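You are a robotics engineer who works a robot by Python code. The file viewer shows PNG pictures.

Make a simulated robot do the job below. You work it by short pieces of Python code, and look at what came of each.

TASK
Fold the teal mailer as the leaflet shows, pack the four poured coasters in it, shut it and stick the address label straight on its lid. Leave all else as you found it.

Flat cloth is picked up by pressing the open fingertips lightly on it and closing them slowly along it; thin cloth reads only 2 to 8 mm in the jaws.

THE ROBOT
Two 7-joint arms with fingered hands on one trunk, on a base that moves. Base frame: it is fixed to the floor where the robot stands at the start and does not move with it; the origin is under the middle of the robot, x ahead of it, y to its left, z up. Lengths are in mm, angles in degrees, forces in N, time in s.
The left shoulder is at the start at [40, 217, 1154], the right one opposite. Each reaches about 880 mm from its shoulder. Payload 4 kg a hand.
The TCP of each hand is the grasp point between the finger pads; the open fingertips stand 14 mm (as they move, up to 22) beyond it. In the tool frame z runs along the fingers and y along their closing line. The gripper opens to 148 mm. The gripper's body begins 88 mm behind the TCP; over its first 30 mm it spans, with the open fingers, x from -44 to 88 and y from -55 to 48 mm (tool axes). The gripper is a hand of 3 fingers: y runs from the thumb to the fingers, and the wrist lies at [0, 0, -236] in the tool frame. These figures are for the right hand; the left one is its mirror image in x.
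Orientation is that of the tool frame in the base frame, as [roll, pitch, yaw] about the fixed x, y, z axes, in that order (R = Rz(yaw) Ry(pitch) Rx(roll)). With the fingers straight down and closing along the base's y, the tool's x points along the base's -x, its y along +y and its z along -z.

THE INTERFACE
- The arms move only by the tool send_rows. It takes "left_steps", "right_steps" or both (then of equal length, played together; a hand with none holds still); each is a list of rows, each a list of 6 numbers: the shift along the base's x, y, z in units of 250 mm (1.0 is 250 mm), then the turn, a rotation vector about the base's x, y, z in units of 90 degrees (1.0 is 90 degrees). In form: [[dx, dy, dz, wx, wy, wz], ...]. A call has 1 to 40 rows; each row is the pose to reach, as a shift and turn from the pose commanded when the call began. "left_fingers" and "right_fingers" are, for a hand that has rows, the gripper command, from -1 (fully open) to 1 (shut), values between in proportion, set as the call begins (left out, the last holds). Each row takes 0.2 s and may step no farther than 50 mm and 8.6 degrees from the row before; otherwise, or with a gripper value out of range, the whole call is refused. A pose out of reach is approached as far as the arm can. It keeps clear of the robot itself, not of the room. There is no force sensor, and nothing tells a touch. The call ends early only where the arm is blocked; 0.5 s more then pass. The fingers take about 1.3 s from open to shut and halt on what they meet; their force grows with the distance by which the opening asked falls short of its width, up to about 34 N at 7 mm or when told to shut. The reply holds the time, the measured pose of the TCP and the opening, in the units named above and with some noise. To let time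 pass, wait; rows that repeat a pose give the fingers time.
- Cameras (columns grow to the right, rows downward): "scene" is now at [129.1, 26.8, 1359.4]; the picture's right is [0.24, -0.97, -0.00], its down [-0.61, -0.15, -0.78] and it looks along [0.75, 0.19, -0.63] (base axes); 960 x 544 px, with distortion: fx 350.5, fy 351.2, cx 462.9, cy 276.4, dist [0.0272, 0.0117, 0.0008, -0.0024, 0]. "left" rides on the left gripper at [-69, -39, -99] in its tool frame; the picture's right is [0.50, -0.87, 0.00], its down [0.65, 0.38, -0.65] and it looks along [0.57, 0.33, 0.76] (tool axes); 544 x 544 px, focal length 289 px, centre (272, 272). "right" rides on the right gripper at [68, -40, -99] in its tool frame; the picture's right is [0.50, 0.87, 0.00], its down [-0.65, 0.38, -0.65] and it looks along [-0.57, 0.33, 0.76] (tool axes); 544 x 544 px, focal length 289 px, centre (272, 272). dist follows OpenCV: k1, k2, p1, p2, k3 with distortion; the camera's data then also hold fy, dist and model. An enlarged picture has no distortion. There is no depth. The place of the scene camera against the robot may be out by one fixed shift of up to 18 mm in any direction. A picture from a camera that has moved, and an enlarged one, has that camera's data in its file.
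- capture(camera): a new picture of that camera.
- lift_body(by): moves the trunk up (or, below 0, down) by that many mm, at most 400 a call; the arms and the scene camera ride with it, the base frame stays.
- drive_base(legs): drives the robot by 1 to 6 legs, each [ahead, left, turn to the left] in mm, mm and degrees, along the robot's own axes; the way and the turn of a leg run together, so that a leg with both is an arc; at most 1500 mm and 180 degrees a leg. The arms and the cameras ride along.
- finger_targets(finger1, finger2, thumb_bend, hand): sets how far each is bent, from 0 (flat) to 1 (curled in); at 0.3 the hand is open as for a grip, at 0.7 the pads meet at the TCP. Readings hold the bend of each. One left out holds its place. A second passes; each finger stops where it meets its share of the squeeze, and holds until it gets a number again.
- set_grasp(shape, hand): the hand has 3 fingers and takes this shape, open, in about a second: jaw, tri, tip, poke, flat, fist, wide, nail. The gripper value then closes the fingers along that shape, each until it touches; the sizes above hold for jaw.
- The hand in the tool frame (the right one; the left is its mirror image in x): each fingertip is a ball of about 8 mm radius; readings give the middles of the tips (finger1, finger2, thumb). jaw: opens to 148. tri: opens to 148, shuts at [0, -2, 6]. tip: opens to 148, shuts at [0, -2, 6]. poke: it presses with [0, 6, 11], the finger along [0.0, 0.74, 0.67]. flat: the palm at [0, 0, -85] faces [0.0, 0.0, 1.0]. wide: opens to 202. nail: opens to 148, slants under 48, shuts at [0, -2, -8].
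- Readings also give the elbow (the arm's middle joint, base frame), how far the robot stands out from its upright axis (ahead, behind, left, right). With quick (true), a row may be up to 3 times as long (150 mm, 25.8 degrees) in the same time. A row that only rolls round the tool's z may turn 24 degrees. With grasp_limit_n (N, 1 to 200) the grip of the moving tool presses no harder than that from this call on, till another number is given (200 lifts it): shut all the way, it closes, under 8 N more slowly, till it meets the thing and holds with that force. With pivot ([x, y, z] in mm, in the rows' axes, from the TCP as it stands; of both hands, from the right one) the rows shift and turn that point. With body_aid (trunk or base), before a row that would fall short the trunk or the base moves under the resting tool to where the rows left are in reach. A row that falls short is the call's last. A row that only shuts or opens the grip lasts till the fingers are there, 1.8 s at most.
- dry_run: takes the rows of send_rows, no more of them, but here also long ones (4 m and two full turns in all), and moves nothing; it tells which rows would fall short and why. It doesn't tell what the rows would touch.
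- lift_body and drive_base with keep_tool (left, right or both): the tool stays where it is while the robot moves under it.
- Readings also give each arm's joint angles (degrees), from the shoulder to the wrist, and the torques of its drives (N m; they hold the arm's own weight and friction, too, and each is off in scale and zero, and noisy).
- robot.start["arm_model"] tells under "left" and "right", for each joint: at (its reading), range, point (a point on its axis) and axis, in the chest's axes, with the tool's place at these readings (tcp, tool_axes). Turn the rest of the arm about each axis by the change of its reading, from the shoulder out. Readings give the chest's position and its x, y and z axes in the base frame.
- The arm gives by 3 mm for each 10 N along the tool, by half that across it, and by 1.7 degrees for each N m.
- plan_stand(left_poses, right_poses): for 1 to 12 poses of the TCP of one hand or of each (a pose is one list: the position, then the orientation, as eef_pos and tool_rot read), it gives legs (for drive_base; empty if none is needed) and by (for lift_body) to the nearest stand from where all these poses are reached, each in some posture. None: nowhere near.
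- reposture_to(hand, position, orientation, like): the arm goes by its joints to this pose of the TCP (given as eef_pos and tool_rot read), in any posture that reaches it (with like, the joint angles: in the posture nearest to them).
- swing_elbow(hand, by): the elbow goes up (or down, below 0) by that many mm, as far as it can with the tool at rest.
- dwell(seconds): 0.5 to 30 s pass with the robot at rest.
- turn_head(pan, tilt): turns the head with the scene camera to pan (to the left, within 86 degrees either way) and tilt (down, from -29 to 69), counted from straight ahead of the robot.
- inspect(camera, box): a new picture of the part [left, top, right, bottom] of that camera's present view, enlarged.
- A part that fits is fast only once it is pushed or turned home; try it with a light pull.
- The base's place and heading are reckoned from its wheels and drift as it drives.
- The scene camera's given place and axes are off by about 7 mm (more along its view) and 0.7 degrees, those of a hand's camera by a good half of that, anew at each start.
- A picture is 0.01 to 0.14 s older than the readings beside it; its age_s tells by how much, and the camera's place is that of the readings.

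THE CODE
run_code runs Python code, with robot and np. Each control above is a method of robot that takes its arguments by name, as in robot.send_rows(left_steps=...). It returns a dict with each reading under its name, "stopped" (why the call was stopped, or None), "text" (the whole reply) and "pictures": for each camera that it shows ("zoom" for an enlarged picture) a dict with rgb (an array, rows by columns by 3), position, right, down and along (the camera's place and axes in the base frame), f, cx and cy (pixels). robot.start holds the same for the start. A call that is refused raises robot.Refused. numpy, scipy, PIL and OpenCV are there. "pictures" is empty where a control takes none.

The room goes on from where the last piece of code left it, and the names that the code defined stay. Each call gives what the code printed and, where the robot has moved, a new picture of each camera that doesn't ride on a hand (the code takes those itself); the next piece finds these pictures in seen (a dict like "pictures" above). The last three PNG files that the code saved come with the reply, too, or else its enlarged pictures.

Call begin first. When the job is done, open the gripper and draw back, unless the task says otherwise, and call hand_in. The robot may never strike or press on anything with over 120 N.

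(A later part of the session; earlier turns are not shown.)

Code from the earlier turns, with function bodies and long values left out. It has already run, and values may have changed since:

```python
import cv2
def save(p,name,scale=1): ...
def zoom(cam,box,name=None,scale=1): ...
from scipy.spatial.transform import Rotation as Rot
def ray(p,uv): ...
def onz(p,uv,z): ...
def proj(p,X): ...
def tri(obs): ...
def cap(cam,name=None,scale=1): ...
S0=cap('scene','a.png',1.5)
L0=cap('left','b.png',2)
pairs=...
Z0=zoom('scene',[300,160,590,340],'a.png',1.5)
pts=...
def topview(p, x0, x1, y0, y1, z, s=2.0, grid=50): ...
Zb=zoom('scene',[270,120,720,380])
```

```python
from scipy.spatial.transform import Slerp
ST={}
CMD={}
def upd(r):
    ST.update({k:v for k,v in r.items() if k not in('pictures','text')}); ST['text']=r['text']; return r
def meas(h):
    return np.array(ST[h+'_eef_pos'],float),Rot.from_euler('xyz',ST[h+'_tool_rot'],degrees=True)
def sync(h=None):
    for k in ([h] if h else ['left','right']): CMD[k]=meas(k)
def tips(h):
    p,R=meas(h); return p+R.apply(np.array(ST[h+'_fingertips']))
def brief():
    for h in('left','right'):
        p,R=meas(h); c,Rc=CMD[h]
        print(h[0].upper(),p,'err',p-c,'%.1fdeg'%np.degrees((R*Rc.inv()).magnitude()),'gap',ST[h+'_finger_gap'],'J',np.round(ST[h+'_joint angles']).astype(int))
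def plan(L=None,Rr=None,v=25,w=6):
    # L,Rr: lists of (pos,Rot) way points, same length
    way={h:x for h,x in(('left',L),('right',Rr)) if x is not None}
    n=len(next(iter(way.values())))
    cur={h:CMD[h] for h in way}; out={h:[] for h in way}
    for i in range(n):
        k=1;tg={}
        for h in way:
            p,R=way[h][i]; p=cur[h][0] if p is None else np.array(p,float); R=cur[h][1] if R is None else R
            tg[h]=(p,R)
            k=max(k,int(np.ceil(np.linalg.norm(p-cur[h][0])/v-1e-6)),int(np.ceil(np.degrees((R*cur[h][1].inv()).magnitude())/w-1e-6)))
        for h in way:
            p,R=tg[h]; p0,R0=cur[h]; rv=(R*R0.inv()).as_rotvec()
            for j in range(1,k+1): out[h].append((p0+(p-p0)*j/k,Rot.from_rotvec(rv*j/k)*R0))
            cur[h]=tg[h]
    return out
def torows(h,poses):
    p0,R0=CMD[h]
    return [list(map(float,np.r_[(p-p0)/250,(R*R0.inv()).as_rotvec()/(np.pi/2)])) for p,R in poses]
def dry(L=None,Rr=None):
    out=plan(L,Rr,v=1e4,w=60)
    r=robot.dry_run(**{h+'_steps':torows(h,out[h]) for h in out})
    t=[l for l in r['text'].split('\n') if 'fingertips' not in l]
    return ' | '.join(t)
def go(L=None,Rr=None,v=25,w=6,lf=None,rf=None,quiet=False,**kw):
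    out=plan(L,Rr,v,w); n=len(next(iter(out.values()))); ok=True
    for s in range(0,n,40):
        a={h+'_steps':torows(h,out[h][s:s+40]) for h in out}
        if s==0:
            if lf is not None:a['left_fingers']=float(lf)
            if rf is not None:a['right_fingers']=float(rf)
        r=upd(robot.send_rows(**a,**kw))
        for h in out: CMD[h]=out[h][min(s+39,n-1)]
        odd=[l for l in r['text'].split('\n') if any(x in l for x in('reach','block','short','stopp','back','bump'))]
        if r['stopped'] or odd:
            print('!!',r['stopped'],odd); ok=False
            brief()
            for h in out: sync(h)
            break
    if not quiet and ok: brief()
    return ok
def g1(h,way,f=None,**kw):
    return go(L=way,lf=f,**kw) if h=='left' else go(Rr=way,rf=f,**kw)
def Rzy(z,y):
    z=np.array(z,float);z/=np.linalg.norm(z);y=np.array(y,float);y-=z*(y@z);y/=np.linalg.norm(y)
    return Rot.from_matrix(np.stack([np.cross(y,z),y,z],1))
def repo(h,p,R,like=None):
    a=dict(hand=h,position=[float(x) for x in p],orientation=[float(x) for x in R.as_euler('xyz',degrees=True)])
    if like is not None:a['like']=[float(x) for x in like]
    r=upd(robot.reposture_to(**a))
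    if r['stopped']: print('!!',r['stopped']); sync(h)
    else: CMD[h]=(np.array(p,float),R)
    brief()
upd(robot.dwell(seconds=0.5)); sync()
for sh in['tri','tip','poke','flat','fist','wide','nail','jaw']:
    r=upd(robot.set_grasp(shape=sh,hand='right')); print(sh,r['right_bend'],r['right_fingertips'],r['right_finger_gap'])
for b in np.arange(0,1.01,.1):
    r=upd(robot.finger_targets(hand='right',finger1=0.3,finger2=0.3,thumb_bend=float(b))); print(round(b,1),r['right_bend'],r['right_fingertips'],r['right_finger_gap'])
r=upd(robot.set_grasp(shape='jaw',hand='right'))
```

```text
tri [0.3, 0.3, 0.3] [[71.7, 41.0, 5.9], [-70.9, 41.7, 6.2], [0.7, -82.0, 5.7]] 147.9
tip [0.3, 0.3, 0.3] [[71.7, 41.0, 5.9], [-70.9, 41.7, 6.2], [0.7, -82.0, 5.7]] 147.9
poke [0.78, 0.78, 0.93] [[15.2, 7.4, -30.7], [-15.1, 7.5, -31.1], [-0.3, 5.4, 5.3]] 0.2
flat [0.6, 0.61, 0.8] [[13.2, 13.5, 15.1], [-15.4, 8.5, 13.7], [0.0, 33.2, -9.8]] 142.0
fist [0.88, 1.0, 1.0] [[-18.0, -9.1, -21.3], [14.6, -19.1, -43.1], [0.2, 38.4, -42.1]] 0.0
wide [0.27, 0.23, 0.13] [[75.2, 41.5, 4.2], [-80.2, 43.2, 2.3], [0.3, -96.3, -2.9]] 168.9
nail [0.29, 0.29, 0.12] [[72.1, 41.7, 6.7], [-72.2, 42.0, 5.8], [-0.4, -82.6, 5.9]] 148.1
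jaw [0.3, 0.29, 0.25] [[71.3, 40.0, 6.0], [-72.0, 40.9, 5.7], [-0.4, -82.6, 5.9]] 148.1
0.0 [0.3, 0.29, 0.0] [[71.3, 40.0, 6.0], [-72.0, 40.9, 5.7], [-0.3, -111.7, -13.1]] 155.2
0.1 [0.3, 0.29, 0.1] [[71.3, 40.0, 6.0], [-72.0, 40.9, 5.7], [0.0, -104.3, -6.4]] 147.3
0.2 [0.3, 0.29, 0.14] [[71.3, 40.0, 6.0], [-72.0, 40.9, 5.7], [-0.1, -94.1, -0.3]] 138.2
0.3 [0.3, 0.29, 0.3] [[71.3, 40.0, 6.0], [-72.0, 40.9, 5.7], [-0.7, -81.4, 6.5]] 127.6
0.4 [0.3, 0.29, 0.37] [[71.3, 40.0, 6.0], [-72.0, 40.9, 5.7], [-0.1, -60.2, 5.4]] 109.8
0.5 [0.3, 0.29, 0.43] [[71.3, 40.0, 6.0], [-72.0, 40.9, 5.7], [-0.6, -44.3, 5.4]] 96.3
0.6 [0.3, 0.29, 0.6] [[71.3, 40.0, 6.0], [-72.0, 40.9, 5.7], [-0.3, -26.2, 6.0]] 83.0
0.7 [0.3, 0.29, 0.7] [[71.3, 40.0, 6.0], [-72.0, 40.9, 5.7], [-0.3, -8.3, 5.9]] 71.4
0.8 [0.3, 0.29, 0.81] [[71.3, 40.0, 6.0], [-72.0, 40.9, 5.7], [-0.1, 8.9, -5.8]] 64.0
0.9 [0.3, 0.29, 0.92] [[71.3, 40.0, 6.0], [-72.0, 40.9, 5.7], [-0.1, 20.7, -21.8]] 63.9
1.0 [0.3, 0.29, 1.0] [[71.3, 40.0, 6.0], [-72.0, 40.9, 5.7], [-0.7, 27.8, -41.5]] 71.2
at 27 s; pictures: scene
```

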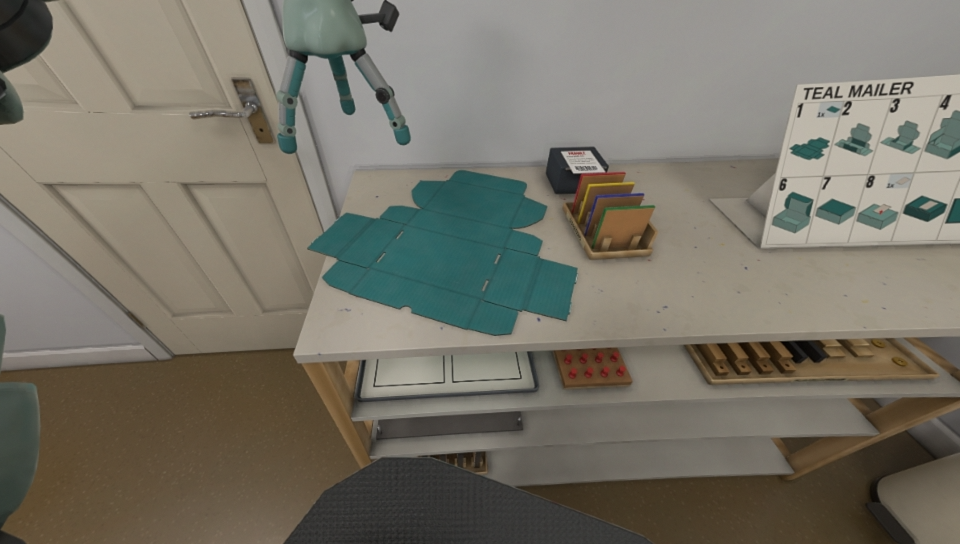

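```python
upd(robot.turn_head(pan=36,tilt=20))
def zat(X,half,cam='scene',p=None,name=None,scale=1,asp=None):
    p=p or cap(cam)
    u,v=proj(p,X)[0]; H,W=p['rgb'].shape[:2]
    hw=half*(asp or W/H)
    box=[int(max(0,u-hw)),int(max(0,v-half)),int(min(W,u+hw)),int(min(H,v+half))]
    return zoom(cam,box,name,scale)
def hold(h,n=3,f=None,**kw):
    return g1(h,[(None,None)]*n,f=f,quiet=True,**kw)
ims=[]
P=cap('scene')
def shot(lbl):
    z=zat(meas('left')[0]+[0,0,55],75,p=P)
    im=z['rgb'][:,230:730].copy(); cv2.putText(im,lbl,(5,20),0,.7,(255,0,0),2); ims.append(im)
    print(lbl,ST['left_bend'],ST['left_fingertips'],ST['left_finger_gap']); return z
shot('jaw open')
hold('left',8,f=1); shot('jaw shut')
for sh in['poke','flat','nail']:
    upd(robot.set_grasp(shape=sh,hand='left')); upd(robot.dwell(seconds=1.5)); 
    if sh=='nail':
        hold('left',8,f=0.6); shot('nail .6'); hold('left',8,f=1)
    shot(sh)
save(np.vstack([np.hstack(ims[:3]),np.hstack(ims[3:])]),'a.png')
```

```text
jaw open [0.3, 0.3, 0.3] [[-71.0, 40.3, 5.3], [71.1, 40.8, 5.7], [-0.5, -81.9, 5.3]] 148.1
jaw shut [0.71, 0.71, 0.72] [[-4.9, 2.8, 6.0], [5.2, 2.9, 6.8], [0.0, -5.2, 5.0]] 0.3
poke [0.78, 0.78, 0.91] [[-15.3, 9.8, -32.2], [16.8, 10.1, -33.5], [-0.2, -0.5, 5.9]] 0.3
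flat [0.6, 0.61, 0.76] [[-11.5, 11.6, 14.6], [15.9, 8.3, 14.7], [0.1, 34.0, -10.8]] 0.1
nail .6 [0.67, 0.67, 0.55] [[-19.6, 12.1, -8.6], [18.9, 11.0, -8.0], [-0.2, -22.5, -8.7]] 29.8
nail [0.75, 0.75, 0.84] [[-4.6, 3.1, -8.6], [5.9, 2.4, -9.1], [0.1, -5.3, -9.7]] 0.0
at 50 s; pictures: scene, a.png
```

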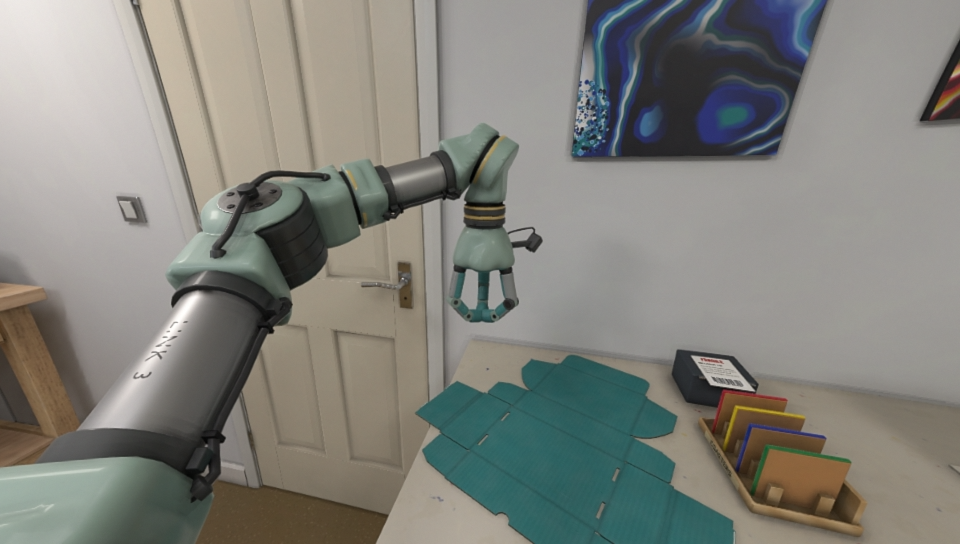

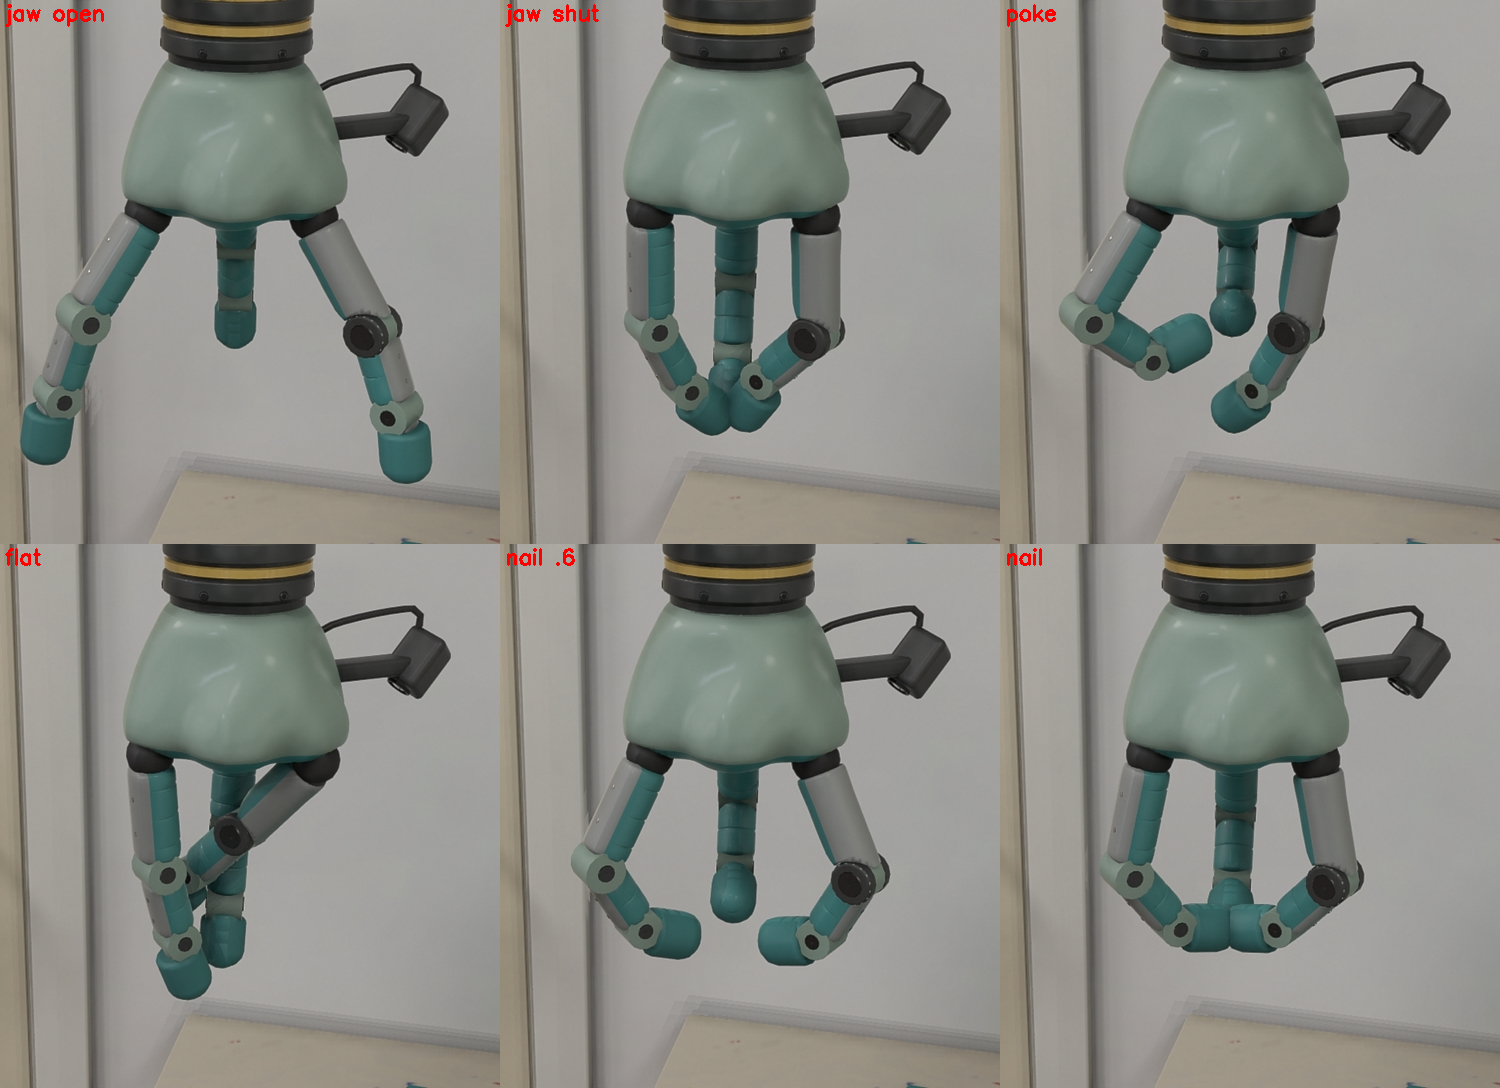

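```python
upd(robot.set_grasp(shape='jaw',hand='left'))
RD=Rzy([0,0,-1],[0,1,0])
go(Rr=[([400,-250,1120],RD)],L=[([480,260,1130],RD)],v=35)
r=upd(robot.drive_base(legs=[[0,0,21.7],[60,0,0]])); sync(); print(r['text'])
upd(robot.turn_head(pan=0,tilt=50))
```

```text
L [ 478.6  261.6 1130.6] err [-1.4  1.6  0.6] 0.0deg gap 147.5 J [ 122   45  -99   94 -112  128  -85]
R [ 399.9 -252.2 1119.5] err [-0.1 -2.2 -0.5] 0.2deg gap 148.0 J [ 130   50 -104  113 -101  119  111]
time_s: 56.9
left_eef_pos: [406.6, 435.7, 1131.9]
left_tool_rot: [-179.9, -0.1, -159.1]
left_finger_gap: 147.5
left_shape: jaw
left_bend: [0.3, 0.3, 0.3]
left_fingertips: [[-71.5, 40.9, 6.3], [71.9, 42.1, 5.5], [-0.1, -81.6, 5.7]]
left_joint angles: [122.1, 44.7, -98.7, 94.5, -111.7, 127.7, -84.9]
left_joint torques: [21.48, -4.44, 4.64, -1.57, -0.14, -0.13, -0.01]
left_elbow: [154.5, 542.3, 1298.4]
right_eef_pos: [517.2, -72.3, 1121.1]
right_tool_rot: [-180.0, 0.0, -159.2]
right_finger_gap: 148.0
right_shape: jaw
right_bend: [0.3, 0.3, 0.3]
right_fingertips: [[71.0, 40.4, 6.6], [-71.1, 41.2, 6.0], [0.5, -82.0, 5.9]]
right_joint angles: [130.0, 50.5, -103.9, 113.2, -100.6, 118.8, 111.1]
right_joint torques: [11.65, -5.98, 5.37, -3.29, -0.06, -0.25, -0.12]
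right_elbow: [449.4, -341.1, 1309.2]
trunk travel left (down, up): [-325.0, 181.0]
robot x, y, heading: [54.1, 20.0, 21.1]
stands out: [570.0, 276.0, 524.0, 551.0]
chest position: [57.6, 22.8, 1154.0]
chest axes: [[0.9341, 0.3571, -0.0027], [-0.3571, 0.9341, 0.0], [0.0025, 0.0009, 1.0]]
head pan, tilt: [35.9, 20.0]
at 58 s; pictures: scene
```

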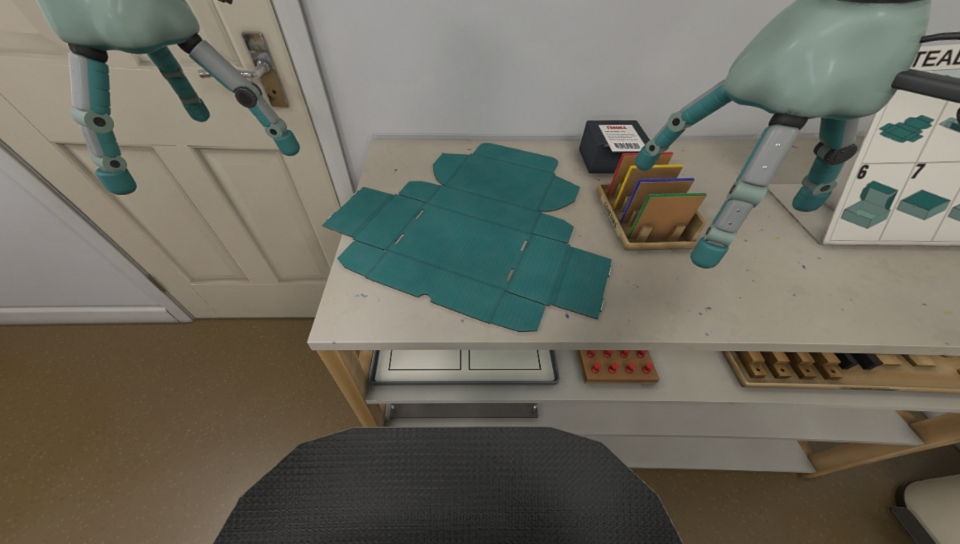

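```python
TR=Rot.from_euler('z',21.3,degrees=True); TO=np.zeros(3)
toT=lambda p:TR.inv().apply(np.array(p,float)-TO)
frT=lambda p:TR.apply(np.array(p,float))+TO
def meas(h):
    return toT(ST[h+'_eef_pos']),TR.inv()*Rot.from_euler('xyz',ST[h+'_tool_rot'],degrees=True)
def torows(h,poses):
    p0,R0=CMD[h]
    return [list(map(float,np.r_[TR.apply(p-p0)/250,TR.apply((R*R0.inv()).as_rotvec())/(np.pi/2)])) for p,R in poses]
def repo(h,p,R,like=None):
    a=dict(hand=h,position=[float(x) for x in frT(p)],orientation=[float(x) for x in (TR*R).as_euler('xyz',degrees=True)])
    if like is not None:a['like']=[float(x) for x in like]
    r=upd(robot.reposture_to(**a))
    if r['stopped']: print('!!',r['stopped']); sync(h)
    else: CMD[h]=(np.array(p,float),R)
    brief()
CAL={c:np.zeros(9) for c in('left','right','scene')}
def rawT(p,cam):
    q=dict(p); q['cam']=cam; q['P0']=toT(p['position'])
    M=np.stack([p['right'],p['down'],p['along']],1); q['R0']=TR.inv()*Rot.from_matrix(M); return q
def applycal(q,c=None):
    c=CAL[q['cam']] if c is None else c
    q=dict(q); q['position']=q['P0']+q['R0'].apply(c[:3])+c[6:9]
    M=(q['R0']*Rot.from_rotvec(np.radians(c[3:6]))).as_matrix()
    q['right'],q['down'],q['along']=M[:,0],M[:,1],M[:,2]; return q
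def cap(cam,name=None,scale=1):
    r=upd(robot.capture(camera=cam)); p=applycal(rawT(r['pictures'][cam],cam))
    if name: save(p,name,scale)
    return p
def zoom(cam,box,name=None,scale=1):
    r=robot.inspect(camera=cam,box=[int(b) for b in box]); p=applycal(rawT(r['pictures']['zoom'],cam))
    if name: save(p,name,scale)
    return p
sync(); brief()
CAMP={'left':np.array([-69,-39,-99.]),'right':np.array([68,-40,-99.])}
CAMA={'left':np.array([.57,.33,.76]),'right':np.array([-.57,.33,.76])}
def Rh(yaw=0,tilt=0,tdir=0):
    # fingers down, turned by yaw about z, then fingers tilted by 'tilt' toward azimuth tdir
    a=np.radians(tdir); ax=np.array([np.sin(a),-np.cos(a),0])
    return Rot.from_rotvec(ax*np.radians(tilt))*Rot.from_euler('z',yaw,degrees=True)*RD
print(Rh(0,30,0).apply([0,0,1]),Rh(0,30,90).apply([0,0,1]))
def lookpose(h,R,X,d):
    a=R.apply(CAMA[h]/np.linalg.norm(CAMA[h])); return np.array(X)-a*d-R.apply(CAMP[h]),R
Xc=np.array([660,0,852])
S1=cap('scene')
for k,v in dict(corner=(308,343),cR=(700,344),back=(373,139)).items(): print(k,onz(S1,v,852))
views={'left':[(0,35,-20),(60,30,10),(120,20,0),(180,15,0),(-60,35,-40),(90,10,-60)],'right':[(180,35,20),(120,30,-10),(60,20,0),(0,15,0),(-60,35,40),(90,10,60)]}
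for h in views:
    for v in views[h]:
        p,R=lookpose(h,Rh(*v),Xc,300)
        print(h,v,p,R.apply(CAMA[h]),(dry(L=[(p,R)]) if h=='left' else dry(Rr=[(p,R)]))[:150])
```

```text
L [ 537.9  257.9 1130.9] err [0. 0. 0.] 0.0deg gap 147.5 J [ 122   45  -99   94 -112  128  -85]
R [ 456.7 -254.7 1120.9] err [0. 0. 0.] 0.0deg gap 148.0 J [ 130   50 -104  113 -101  119  111]
[ 0.5  0.  -0.9] [ 0.   0.5 -0.9]
corner [452.3 237.4 852. ]
cR [ 447.5 -369.6  852. ]
back [1062.3  232.5  852. ]
left (0, 35, -20) [ 672.6  -27.3 1022.7] [-0.1  0.1 -1. ] every row is in reach
left (60, 30, 10) [ 684.5   44.1 1017.8] [-0.1 -0.2 -1. ] every row is in reach
left (120, 20, 0) [617.2 117.2 972.3] [ 0.3 -0.7 -0.7] every row is in reach
left (180, 15, 0) [529.4  59.4 949.2] [ 0.7 -0.3 -0.6] left hand would fall short: row 3 (row 3: joint 7 at its end (1 is at the shoulder); short by 41.0 mm and 26.0 degrees; another posture of the arm rea
left (-60, 35, -40) [592.6 -61.5 999.4] [ 0.4  0.3 -0.9] every row is in reach
left (90, 10, -60) [708.8 119.5 967.7] [-0.3 -0.7 -0.7] every row is in reach
right (180, 35, 20) [ 673.5   26.2 1023.1] [-0.1 -0.1 -1. ] right hand would fall short: row 2, 3 (row 2: joint 5, 7 at its end (1 is at the shoulder); short by 70.0 mm and 34.0 degrees; another posture of the 
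right (120, 30, -10) [ 684.2  -45.5 1017.8] [-0.1  0.2 -1. ] every row is in reach
right (60, 20, 0) [ 615.9 -117.6  971.9] [ 0.3  0.7 -0.7] every row is in reach
right (0, 15, 0) [528.4 -58.4 949. ] [ 0.7  0.3 -0.6] every row is in reach
right (-60, 35, 40) [507.8  16.7 933.8] [ 0.9 -0.1 -0.5] right hand would fall short: row 2 (row 2: joint 5, 7 at its end (1 is at the shoulder); short by 71.0 mm and 15.0 degrees; another posture of the arm
right (90, 10, 60) [ 707.8 -120.5  967.5] [-0.3  0.7 -0.7] every row is in reach
at 58 s; pictures: scene
```

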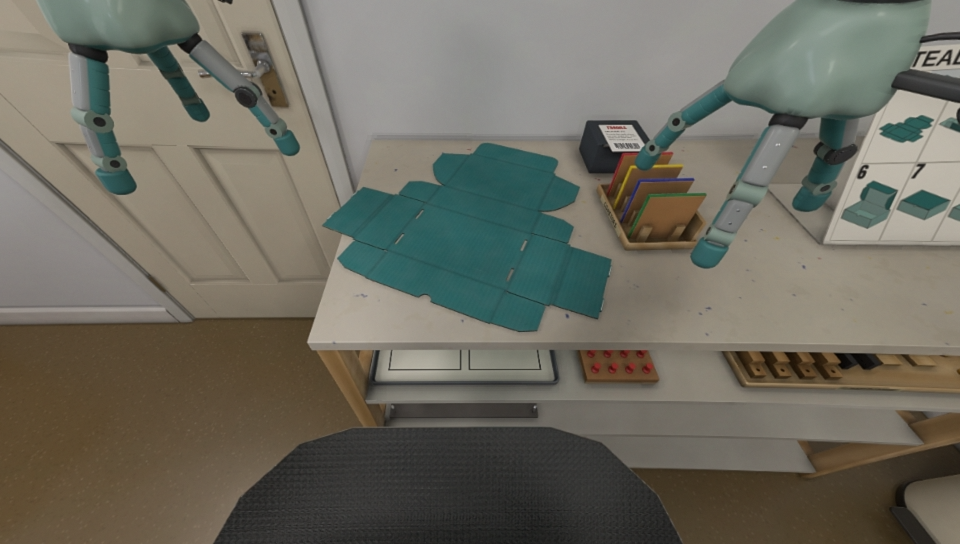

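```python
views={'left':[(0,35,-20),(-50,35,-40),(60,30,10),(90,10,-60),(120,20,0),(150,15,0)],'right':[(150,35,10),(120,30,-10),(90,10,60),(60,20,0),(30,10,90),(0,15,0)]}
HOME={'left':(np.array([520,280,1080.]),RD),'right':(np.array([500,-260,1090.]),RD)}
PICS=[]
for h in views:
    for v in views[h]:
        p,R=lookpose(h,Rh(*v),Xc,300)
        if not g1(h,[(p,R)],v=35,w=8,quiet=True): break
        upd(robot.dwell(seconds=0.6))
        PICS.append(cap(h))
    g1(h,[(CMD[h][0]+[0,0,60],None),HOME[h]],v=35,w=8)
for pan,tilt in[(0,50),(15,60),(-20,40),(10,30)]:
    upd(robot.turn_head(pan=pan,tilt=tilt)); upd(robot.dwell(seconds=0.6))
    P=cap('scene'); PICS.append(zat([660,0,852],115,p=P))
upd(robot.turn_head(pan=0,tilt=50))
T=[cv2.resize(topview(p,420,1000,-320,320,853,1.0),(400,362),interpolation=cv2.INTER_AREA) for p in PICS]
save(np.vstack([np.hstack(T[i:i+4]) for i in range(0,16,4)]),'a.png')
```

```text
L [ 521.1  279.1 1080.6] err [ 1.1 -0.9  0.6] 0.3deg gap 147.5 J [ 118   51 -100  103 -111  120  -79]
R [ 456.3 -254.5 1120.7] err [-0.4  0.1 -0.2] 0.0deg gap 148.0 J [ 130   51 -104  113 -101  119  111]
L [ 521.3  278.7 1080.4] err [ 1.3 -1.3  0.4] 0.3deg gap 147.5 J [ 119   51 -100  103 -111  121  -79]
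R [ 498.3 -263.  1088.9] err [-1.7 -3.  -1.1] 0.4deg gap 148.0 J [ 125   49 -106  108 -103  114  108]
at 106 s; pictures: scene, a.png
```

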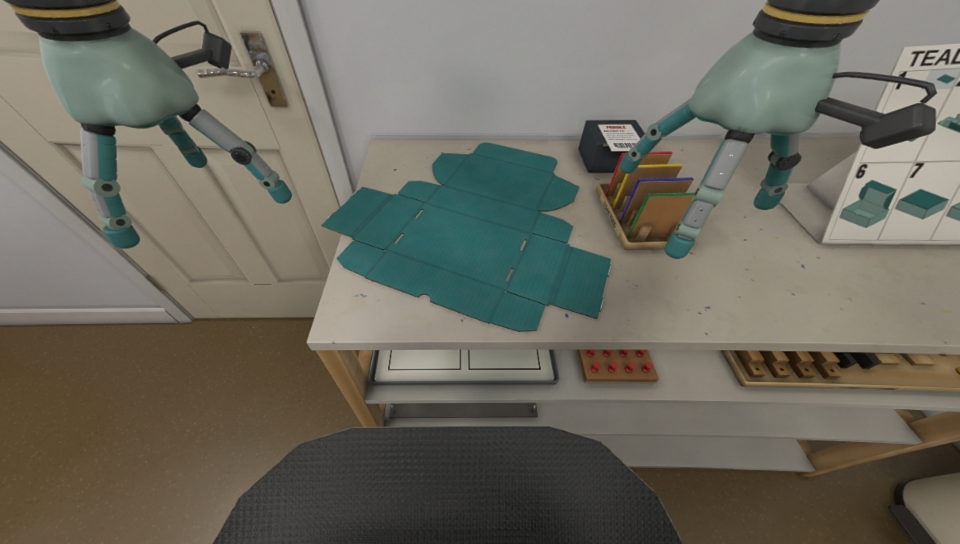

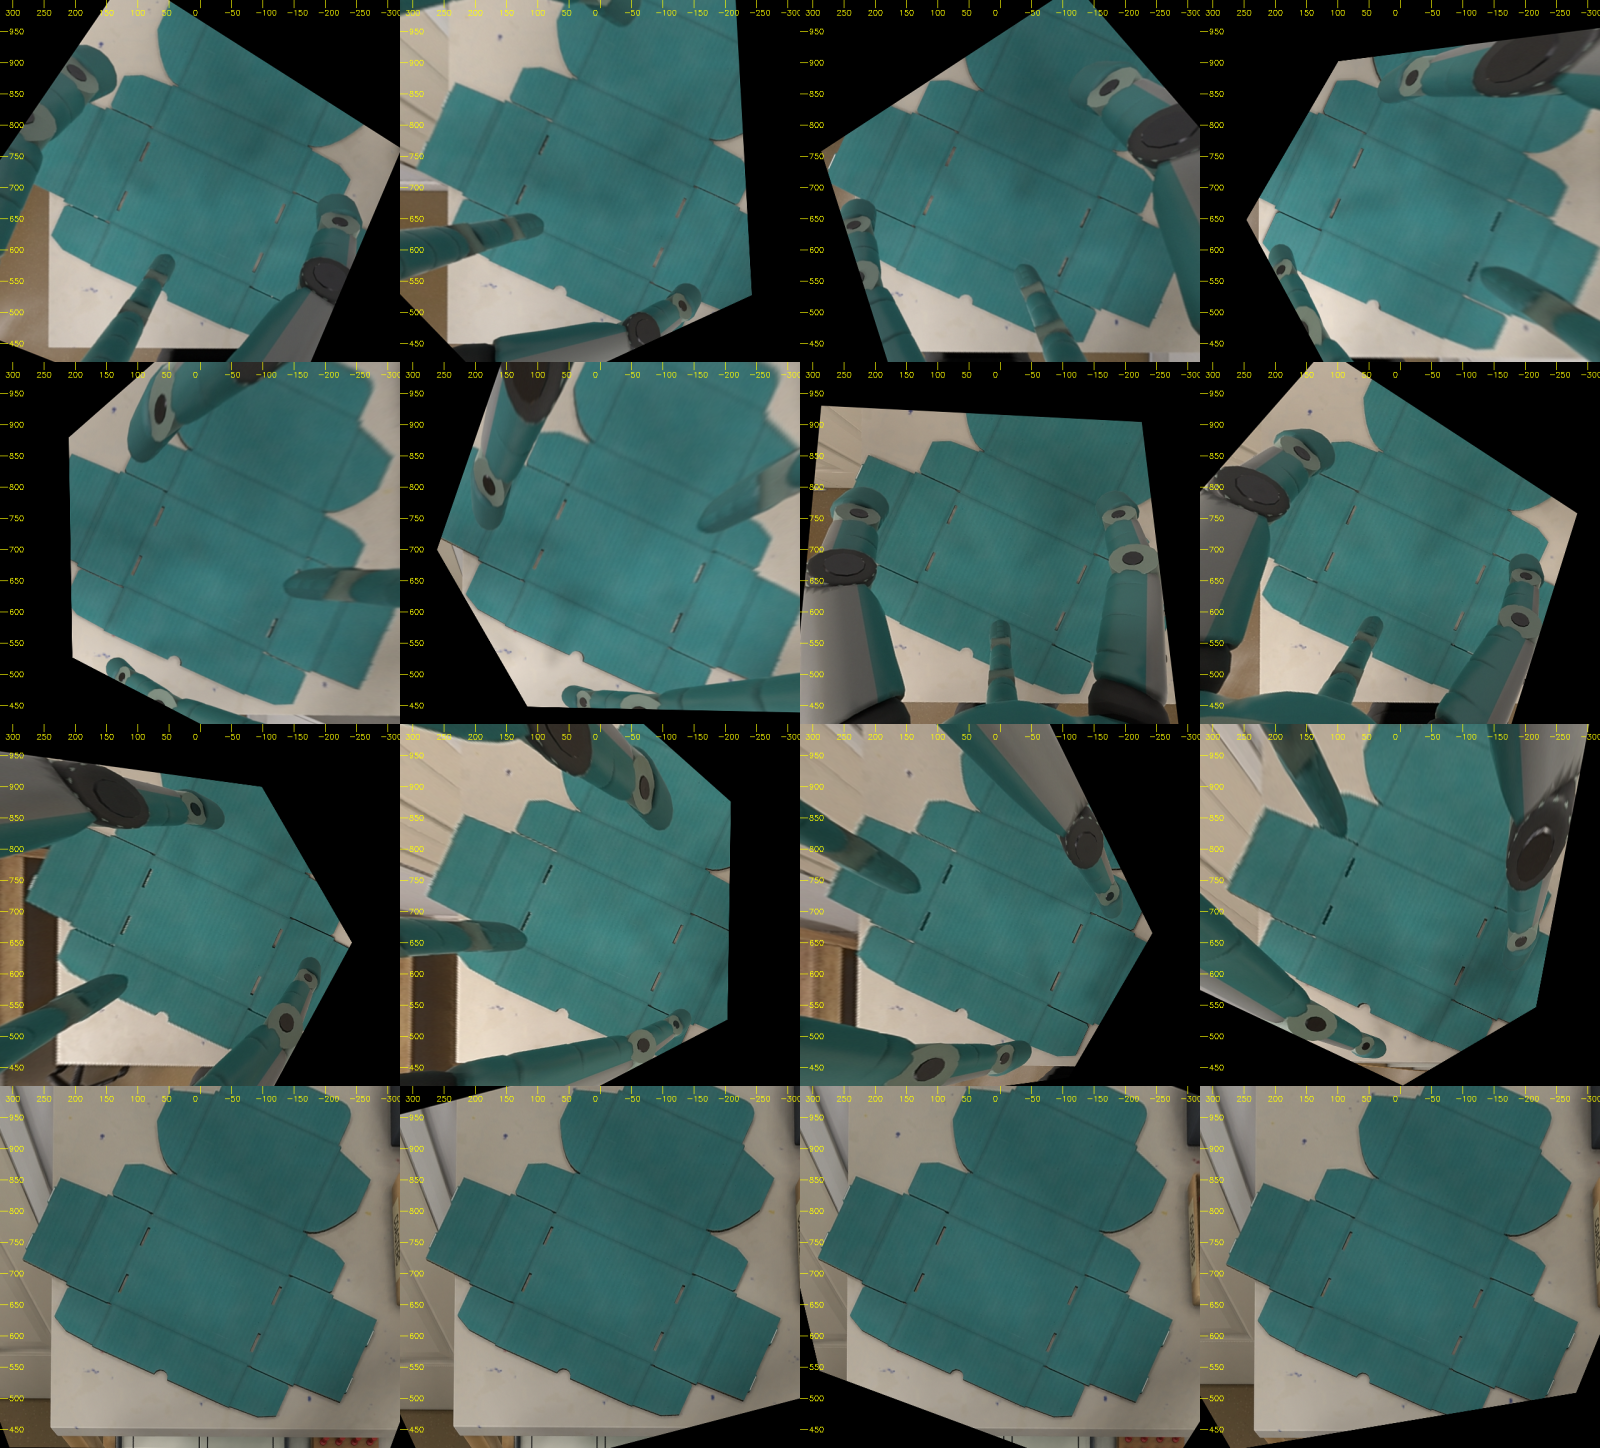

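```python
from scipy.optimize import least_squares
def patch(p,X,half,s=2.0):
    im=topview(p,X[0]-half,X[0]+half,X[1]-half,X[1]+half,X[2],s,grid=0).astype(np.float32)
    return im
def feat(im):
    g=im[...,0]*0.7+im[...,1]*0.3
    g=np.log(g+10); return cv2.GaussianBlur(g,(0,0),1.5)-cv2.GaussianBlur(g,(0,0),14)
def match(pr,Xr,p,Xg,half=22,srch=18,s=2.0):
    t=feat(patch(pr,Xr,half+10,s))[20:-20,20:-20]; im0=patch(p,Xg,half+srch+10,s); im=feat(im0)[20:-20,20:-20]
    m=cv2.matchTemplate(im,t,cv2.TM_CCOEFF_NORMED); _,mx,_,(j,i)=cv2.minMaxLoc(m)
    if i in(0,m.shape[0]-1) or j in(0,m.shape[1]-1): return None,0
    di=(m[i-1,j]-m[i+1,j])/(2*(m[i-1,j]-2*m[i,j]+m[i+1,j])); dj=(m[i,j-1]-m[i,j+1])/(2*(m[i,j-1]-2*m[i,j]+m[i,j+1]))
    X=np.array(Xg,float)+[srch-(i+di)/s,srch-(j+dj)/s,0]
    return proj(p,X)[0],mx
ref=PICS[12]
F0=[(760,88),(686,122),(666,-130),(590,-92),(544,62),(920,157),(545,170),(474,-132),(476,-2),(640,215),(690,190),(820,138),(874,85),(858,32),(768,-168),(716,-232),(665,-218),(508,-160),(452,237),(600,200),(497,-240),(625,-282),(852,222),(505,-195),(575,140),(650,135),(795,72),(697,-143),(550,-80)]
F0=[np.array([a,b,853.]) for a,b in F0]
OBS=[]
for k,X in enumerate(F0):
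    n=0
    for i,p in enumerate(PICS):
        uv,sc=match(ref,X,p,X)
        if sc>0.66 and 3<uv[0]<p['rgb'].shape[1]-3 and 3<uv[1]<541: OBS.append((i,k,uv)); n+=1
    print(k,n,end='; ')
cams=['left','right','scene']
def unpack(x):
    c={cams[i]:np.r_[x[6*i:6*i+6],0,0,0] for i in range(3)}
    d=x[18:18+6*len(PICS)].reshape(-1,6); X=x[18+6*len(PICS):].reshape(-1,3); return c,d,X
oi=np.array([o[0] for o in OBS]);ok_=np.array([o[1] for o in OBS]);ouv=np.array([o[2] for o in OBS])
def res(x):
    c,d,X=unpack(x); r=np.zeros((len(OBS),2)); pr=[]
    for i,p in enumerate(PICS):
        q=applycal(p,c[p['cam']]+np.r_[d[i],0,0,0]); m=oi==i
        r[m]=(proj(q,X[ok_[m]])-ouv[m])/(1.0 if p['cam']=='scene' else 0.8)
        pr.append(d[i]/([1,1,1,.4,.4,.4] if p['cam']=='scene' else [.6,.6,.6,.15,.15,.15]))
    pr.append(x[:18]/np.array([3,3,3,.4,.4,.4]*2+[12,12,12,.7,.7,.7]))
    pr.append(((X-np.array(F0))/30).ravel()); pr.append((X[:,2]-X[:,2].mean())/1.5)
    return np.r_[r.ravel(),np.concatenate(pr)]
x0=np.r_[np.zeros(18+6*len(PICS)),np.ravel(F0)]
sol=least_squares(res,x0,loss='soft_l1',max_nfev=40)
c,d,X=unpack(sol.x); np.set_printoptions(precision=2); print(c); print(d); np.set_printoptions(precision=1); print(X)
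print(np.percentile(np.abs(res(sol.x)[:2*len(OBS)]),[50,80,95]))
```

```text
0 10; 1 9; 2 11; 3 12; 4 11; 5 7; 6 9; 7 3; 8 6; 9 9; 10 9; 11 11; 12 11; 13 12; 14 8; 15 6; 16 5; 17 4; 18 2; 19 8; 20 3; 21 4; 22 9; 23 6; 24 13; 25 8; 26 9; 27 9; 28 12; {'left': array([ 3.22, -4.15,  5.44, -0.23,  0.35, -0.02,  0.  ,  0.  ,  0.  ]), 'right': array([-0.89,  0.79, -5.69, -0.23,  0.34, -0.11,  0.  ,  0.  ,  0.  ]), 'scene': array([ 3.14,  2.16, 10.32,  0.55,  0.52, -0.04,  0.  ,  0.  ,  0.  ])}
[[ 0.36 -0.02  0.16  0.08  0.1   0.07]
 [-0.18 -0.25  0.53  0.04  0.03  0.03]
 [ 0.16 -0.39  0.03  0.18 -0.02  0.04]
 [-0.27  0.1  -6.15 -0.03 -0.01 -1.48]
 [ 0.69 -0.09 -0.11 -0.18  0.03  0.07]
 [-0.56  0.79  0.24 -0.17 -0.09 -0.05]
 [-0.52  0.13  0.6  -0.11 -0.12 -0.03]
 [-0.12  0.36 -0.41 -0.04  0.01  0.02]
 [ 0.2   0.14 -0.57 -0.07 -0.01  0.08]
 [-0.21 -0.25  0.08  0.01 -0.   -0.05]
 [ 0.13 -0.01  0.25  0.06  0.02 -0.05]
 [ 0.44 -0.35 -0.09  0.13  0.17  0.02]
 [ 0.1   0.02  0.16  0.04  0.05  0.  ]
 [-0.06  0.03  0.65  0.04 -0.08  0.09]
 [ 0.12 -0.33  0.15  0.1   0.15 -0.1 ]
 [-0.14  0.29 -1.31 -0.04  0.03 -0.  ]]
[[ 754.3   75.2  862.3]
 [ 680.5  108.1  863.3]
 [ 663.5 -137.   861.2]
 [ 589.1  -99.4  860.6]
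 [ 542.9   50.9  862.3]
 [ 915.7  142.3  860.1]
 [ 544.1  155.3  861.5]
 [ 474.7 -137.1  861.7]
 [ 478.1  -10.1  858.9]
 [ 636.4  197.9  862.2]
 [ 683.4  173.3  863.2]
 [ 812.9  123.4  862.5]
 [ 866.6   71.8  862.3]
 [ 852.8   19.   860.9]
 [ 764.1 -174.   861.3]
 [ 711.9 -236.7  862.2]
 [ 660.8 -222.   862.9]
 [ 507.9 -164.7  861.6]
 [ 453.1  219.9  861.9]
 [ 597.7  184.2  862. ]
 [ 496.7 -242.3  862.3]
 [ 622.4 -284.7  862.1]
 [ 844.   204.9  862.7]
 [ 505.5 -199.   860.7]
 [ 572.8  125.8  862.2]
 [ 644.6  120.7  863.8]
 [ 788.2   59.6  862.8]
 [ 691.5 -148.7  863.9]
 [ 546.9  -86.7  864.3]]
[0.3 0.6 1.4]
at 106 s; pictures: none, as the robot has not moved
```

```python
for it in range(2):
    for k in cams: CAL[k]=c[k].copy()
    ref=applycal(PICS[12],c['scene']+np.r_[d[12],0,0,0])
    F0=[np.array([x[0],x[1],X[:,2].mean()]) for x in X]
    OBS=[]
    for k,Xk in enumerate(F0):
        for i,p in enumerate(PICS):
            uv,sc=match(ref,Xk,applycal(p),Xk,half=18,srch=7)
            if sc>0.6 and 3<uv[0]<p['rgb'].shape[1]-3 and 3<uv[1]<541: OBS.append((i,k,uv))
    oi=np.array([o[0] for o in OBS]);ok_=np.array([o[1] for o in OBS]);ouv=np.array([o[2] for o in OBS])
    x0=np.r_[sol.x[:18],np.zeros(6*len(PICS)),np.ravel(F0)]
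    sol=least_squares(res,x0,loss='huber',f_scale=2,max_nfev=40)
    c,d,X=unpack(sol.x); np.set_printoptions(precision=2); print(c,np.bincount(oi),X[:,2].mean())
print(d);np.set_printoptions(precision=1)
print(np.percentile(np.abs(res(sol.x)[:2*len(OBS)]),[50,80,95])); print(X[:,2])
for k in cams: CAL[k]=c[k].copy()
T=[cv2.resize(topview(applycal(p),420,1000,-320,320,862,1.0),(400,362),interpolation=cv2.INTER_AREA) for p in PICS]
A=np.median(np.stack([topview(applycal(p),420,1000,-320,320,862,1.6) for p in PICS]),0).astype(np.uint8)
save(A,'a.png')
```

```text
{'left': array([ 5.34, -3.43,  4.79, -0.04,  0.19, -0.02,  0.  ,  0.  ,  0.  ]), 'right': array([-0.1 ,  1.07, -6.47, -0.25,  0.23, -0.07,  0.  ,  0.  ,  0.  ]), 'scene': array([ 4.29,  1.93, 10.95,  0.58,  0.5 ,  0.05,  0.  ,  0.  ,  0.  ])} [20 17 15 16 13 14 15 16 13 16 12 13 29 28 28 24] 863.6221498495105
{'left': array([ 5.17, -2.95,  4.46,  0.02,  0.25, -0.05,  0.  ,  0.  ,  0.  ]), 'right': array([-0.23,  1.47, -6.9 , -0.21,  0.25, -0.1 ,  0.  ,  0.  ,  0.  ]), 'scene': array([ 5.36,  1.02, 10.17,  0.53,  0.43,  0.02,  0.  ,  0.  ,  0.  ])} [18 17 14 16 13 15 15 17 13 15 12 13 29 27 28 24] 863.9893553606364
[[ 0.18  0.07  0.24  0.02  0.03  0.11]
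 [-0.69 -0.22  0.17  0.05 -0.12  0.02]
 [-0.08  0.05 -0.14  0.06 -0.07  0.06]
 [-0.28  0.31 -0.14 -0.02 -0.02 -0.08]
 [ 0.69 -0.24 -0.16 -0.08  0.14 -0.02]
 [ 0.39 -0.09  0.21 -0.03  0.07 -0.1 ]
 [-0.26  0.12  0.66 -0.12 -0.11 -0.01]
 [-0.07  0.31 -0.08 -0.02  0.06  0.05]
 [ 0.51  0.35 -0.16 -0.05 -0.01  0.06]
 [-0.32 -0.31 -0.42  0.02 -0.02 -0.05]
 [-0.04 -0.12  0.14  0.03  0.03  0.  ]
 [ 0.16 -0.29 -0.37  0.11  0.09 -0.07]
 [ 0.12 -0.18  0.4   0.04  0.04  0.01]
 [ 0.08  0.17  0.18  0.06 -0.09  0.08]
 [ 0.06 -0.59  0.81  0.09  0.13 -0.09]
 [-0.22  0.6  -1.32 -0.02  0.06  0.  ]]
[0.4 0.8 1.6]
[864.4 865.4 862.7 862.7 863.9 862.4 863.3 863.7 863.5 864.1 864.9 863.8 864.1 862.7 861.9 864.4 863.9 863.1 862.6 864.  863.6 864.8 864.5 863.4 865.  865.6
 865.3 866.2 865.8]
at 106 s; pictures: a.png
```

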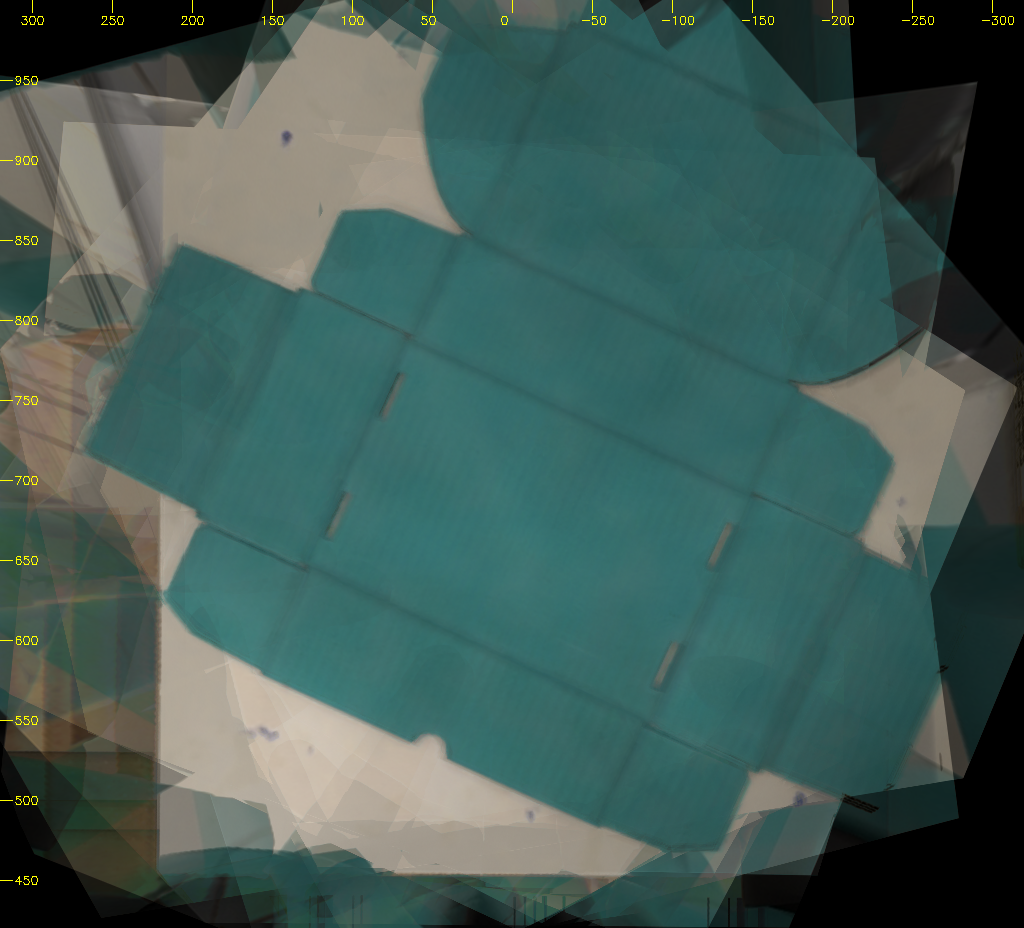

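```python
def planeview(p,O,ex,ey,xr,yr,s=2.0,grid=20):
    # picture: up=+ex, left=+ey ; coordinates about O
    O,ex,ey=map(lambda a:np.array(a,float),(O,ex,ey)); x0,x1=xr;y0,y1=yr
    H=int((x1-x0)*s);W=int((y1-y0)*s)
    X,Y=np.meshgrid(x1-(np.arange(H)+.5)/s,y1-(np.arange(W)+.5)/s,indexing='ij')
    uv=proj(p,O+X.reshape(-1,1)*ex+Y.reshape(-1,1)*ey).astype(np.float32)
    im=cv2.remap(p['rgb'],uv[:,0].reshape(H,W),uv[:,1].reshape(H,W),cv2.INTER_CUBIC)
    im=(255*(im/255.)**0.75).astype(np.uint8)
    if grid:
        for x in range(int(np.ceil(x0/grid))*grid,int(x1),grid):
            yy=int((x1-x)*s); cv2.line(im,(0,yy),(10,yy),(255,0,0),1); cv2.putText(im,str(x),(12,yy+4),0,.35,(255,0,0),1)
        for y in range(int(np.ceil(y0/grid))*grid,int(y1),grid):
            xx=int((y1-y)*s); cv2.line(im,(xx,0),(xx,10),(255,0,0),1); cv2.putText(im,str(y),(xx-12,22),0,.35,(255,0,0),1)
    return im
P=cap('scene'); Zs=zoom('scene',[310,135,625,340])
a=np.radians(-24.0); ex=np.array([np.cos(a),np.sin(a),0]); ey=np.array([-ex[1],ex[0],0])
save(planeview(Zs,[667.5,-11,865.5],ex,ey,(-170,390),(-300,300),2.0),'a.png')
ims=[]
for h in('left','right'):
    p=cap(h); im=p['rgb'].copy()
    for t in tips(h):
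        u,v=proj(p,t)[0]; rr=8*p['f']/((t-p['position'])@p['along']); cv2.circle(im,(int(u),int(v)),int(rr),(255,0,0),1)
    ims.append(im)
save(np.hstack(ims),'b.png')
```

```text
at 106 s; pictures: a.png, b.png
```

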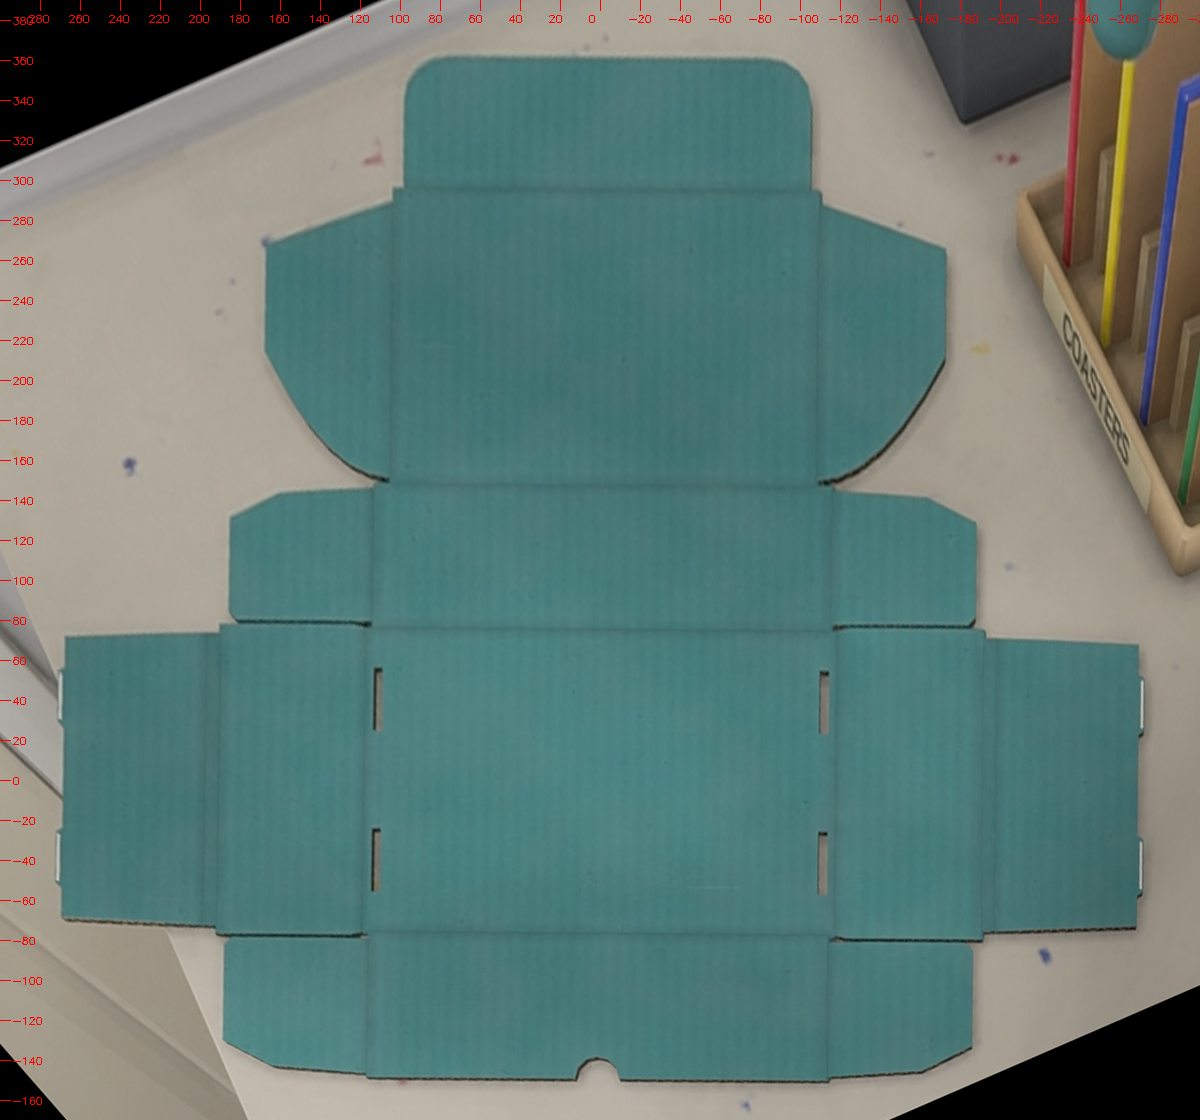

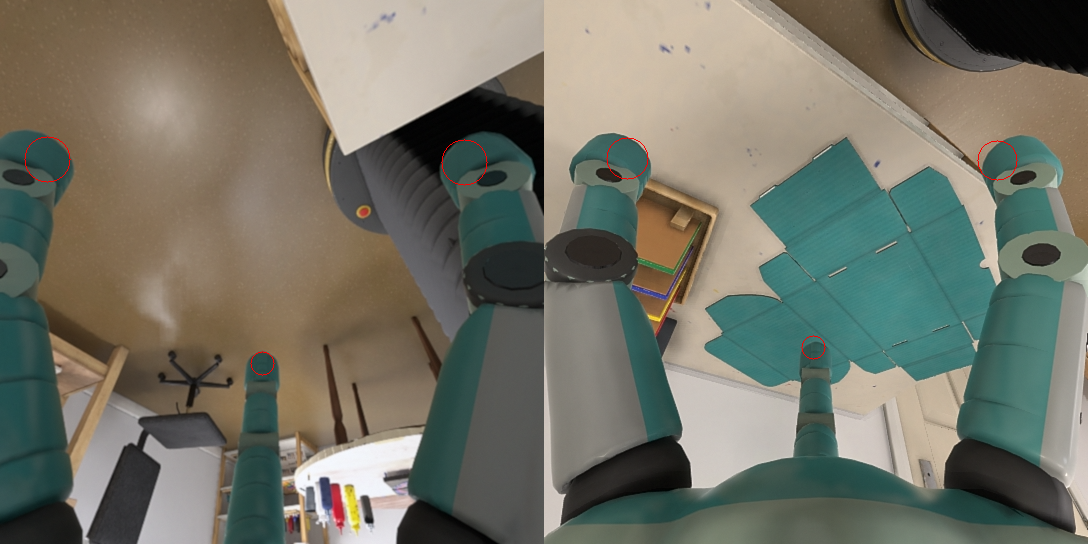

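```python
def tq(h): return np.array(ST[h+'_joint torques'])
h='right'
p0=np.array([667.5,-11,0])-15*ex
R0=Rh(66)
print(dry(Rr=[(p0+[0,0,960],R0),(p0+[0,0,875],R0)]))
g1(h,[(p0+[0,0,1000],R0),(p0+[0,0,900],R0)],v=30)
hold(h,2)
for z in [890,886,884,882,880,879,878,877,876,875]:
    g1(h,[(p0+[0,0,z],R0)]*2,quiet=True)
    p,R=meas(h); print(z,p-CMD[h][0],tips(h)[:,2],tq(h),ST[h+'_bend'],np.array(ST[h+'_fingertips'])[:,2])
    if p[2]-z>2.0: break
```

```text
every row is in reach
L [ 520.7  280.4 1080.4] err [0.7 0.4 0.4] 0.3deg gap 147.5 J [ 119   51 -100  104 -111  121  -79]
R [654.9  -3.9 898.1] err [ 1.1  1.  -1.9] 0.2deg gap 148.0 J [  97    3 -108   59 -103   93   50]
890 [ 0.3  2.2 -1.4] [882.1 882.5 882.7] [21.3 -0.1  4.9 -1.9  0.1 -0.3 -0.1] [0.3, 0.3, 0.3] [6.6 6.  5.9]
886 [ 0.4  1.2 -0.7] [878.8 879.2 879.4] [20.7  0.4  5.4 -1.8 -0.  -0.3 -0.1] [0.3, 0.3, 0.3] [6.6 6.  5.9]
884 [-0.2 -1.  -0.2] [877.3 877.7 877.9] [20.4 -0.1  5.4 -1.7  0.1 -0.3  0.1] [0.3, 0.3, 0.3] [6.6 6.  5.9]
882 [ 0.8  1.8 -0.8] [874.7 875.1 875.3] [20.1 -0.6  4.9 -2.6  0.1 -0.1 -0.1] [0.3, 0.3, 0.3] [6.6 6.  5.9]
880 [ 0.3 -0.  -0.1] [873.4 873.8 874. ] [20.2  0.2  5.5 -1.4 -0.1 -0.2 -0.1] [0.3, 0.3, 0.3] [6.6 6.  5.9]
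879 [ 0.   0.4 -1.8] [870.7 871.1 871.3] [20.8 -0.1  5.4 -2.1 -0.1 -0.3 -0.1] [0.3, 0.3, 0.3] [6.6 6.  5.9]
878 [ 0.7  0.  -1.9] [869.6 870.  870.2] [20.3  0.2  5.2 -1.8  0.1 -0.2 -0.2] [0.3, 0.3, 0.3] [6.6 6.  5.9]
877 [-0.5 -0.3 -1.4] [869.1 869.5 869.7] [19.6  0.1  4.6 -1.7  0.1 -0.2 -0.1] [0.3, 0.3, 0.3] [6.6 6.  5.9]
876 [-0.6 -0.3 -0.5] [869.  869.4 869.6] [19.9 -0.7  5.  -2.   0.1 -0.1 -0.1] [0.3, 0.3, 0.3] [6.6 6.  5.9]
875 [0.5 0.7 0.3] [869.1 870.2 869.7] [18.5 -0.9  4.2 -1.7  0.1  0.  -0.1] [0.29, 0.3, 0.31] [6.3 5.  5.6]
at 116 s; pictures: scene
```

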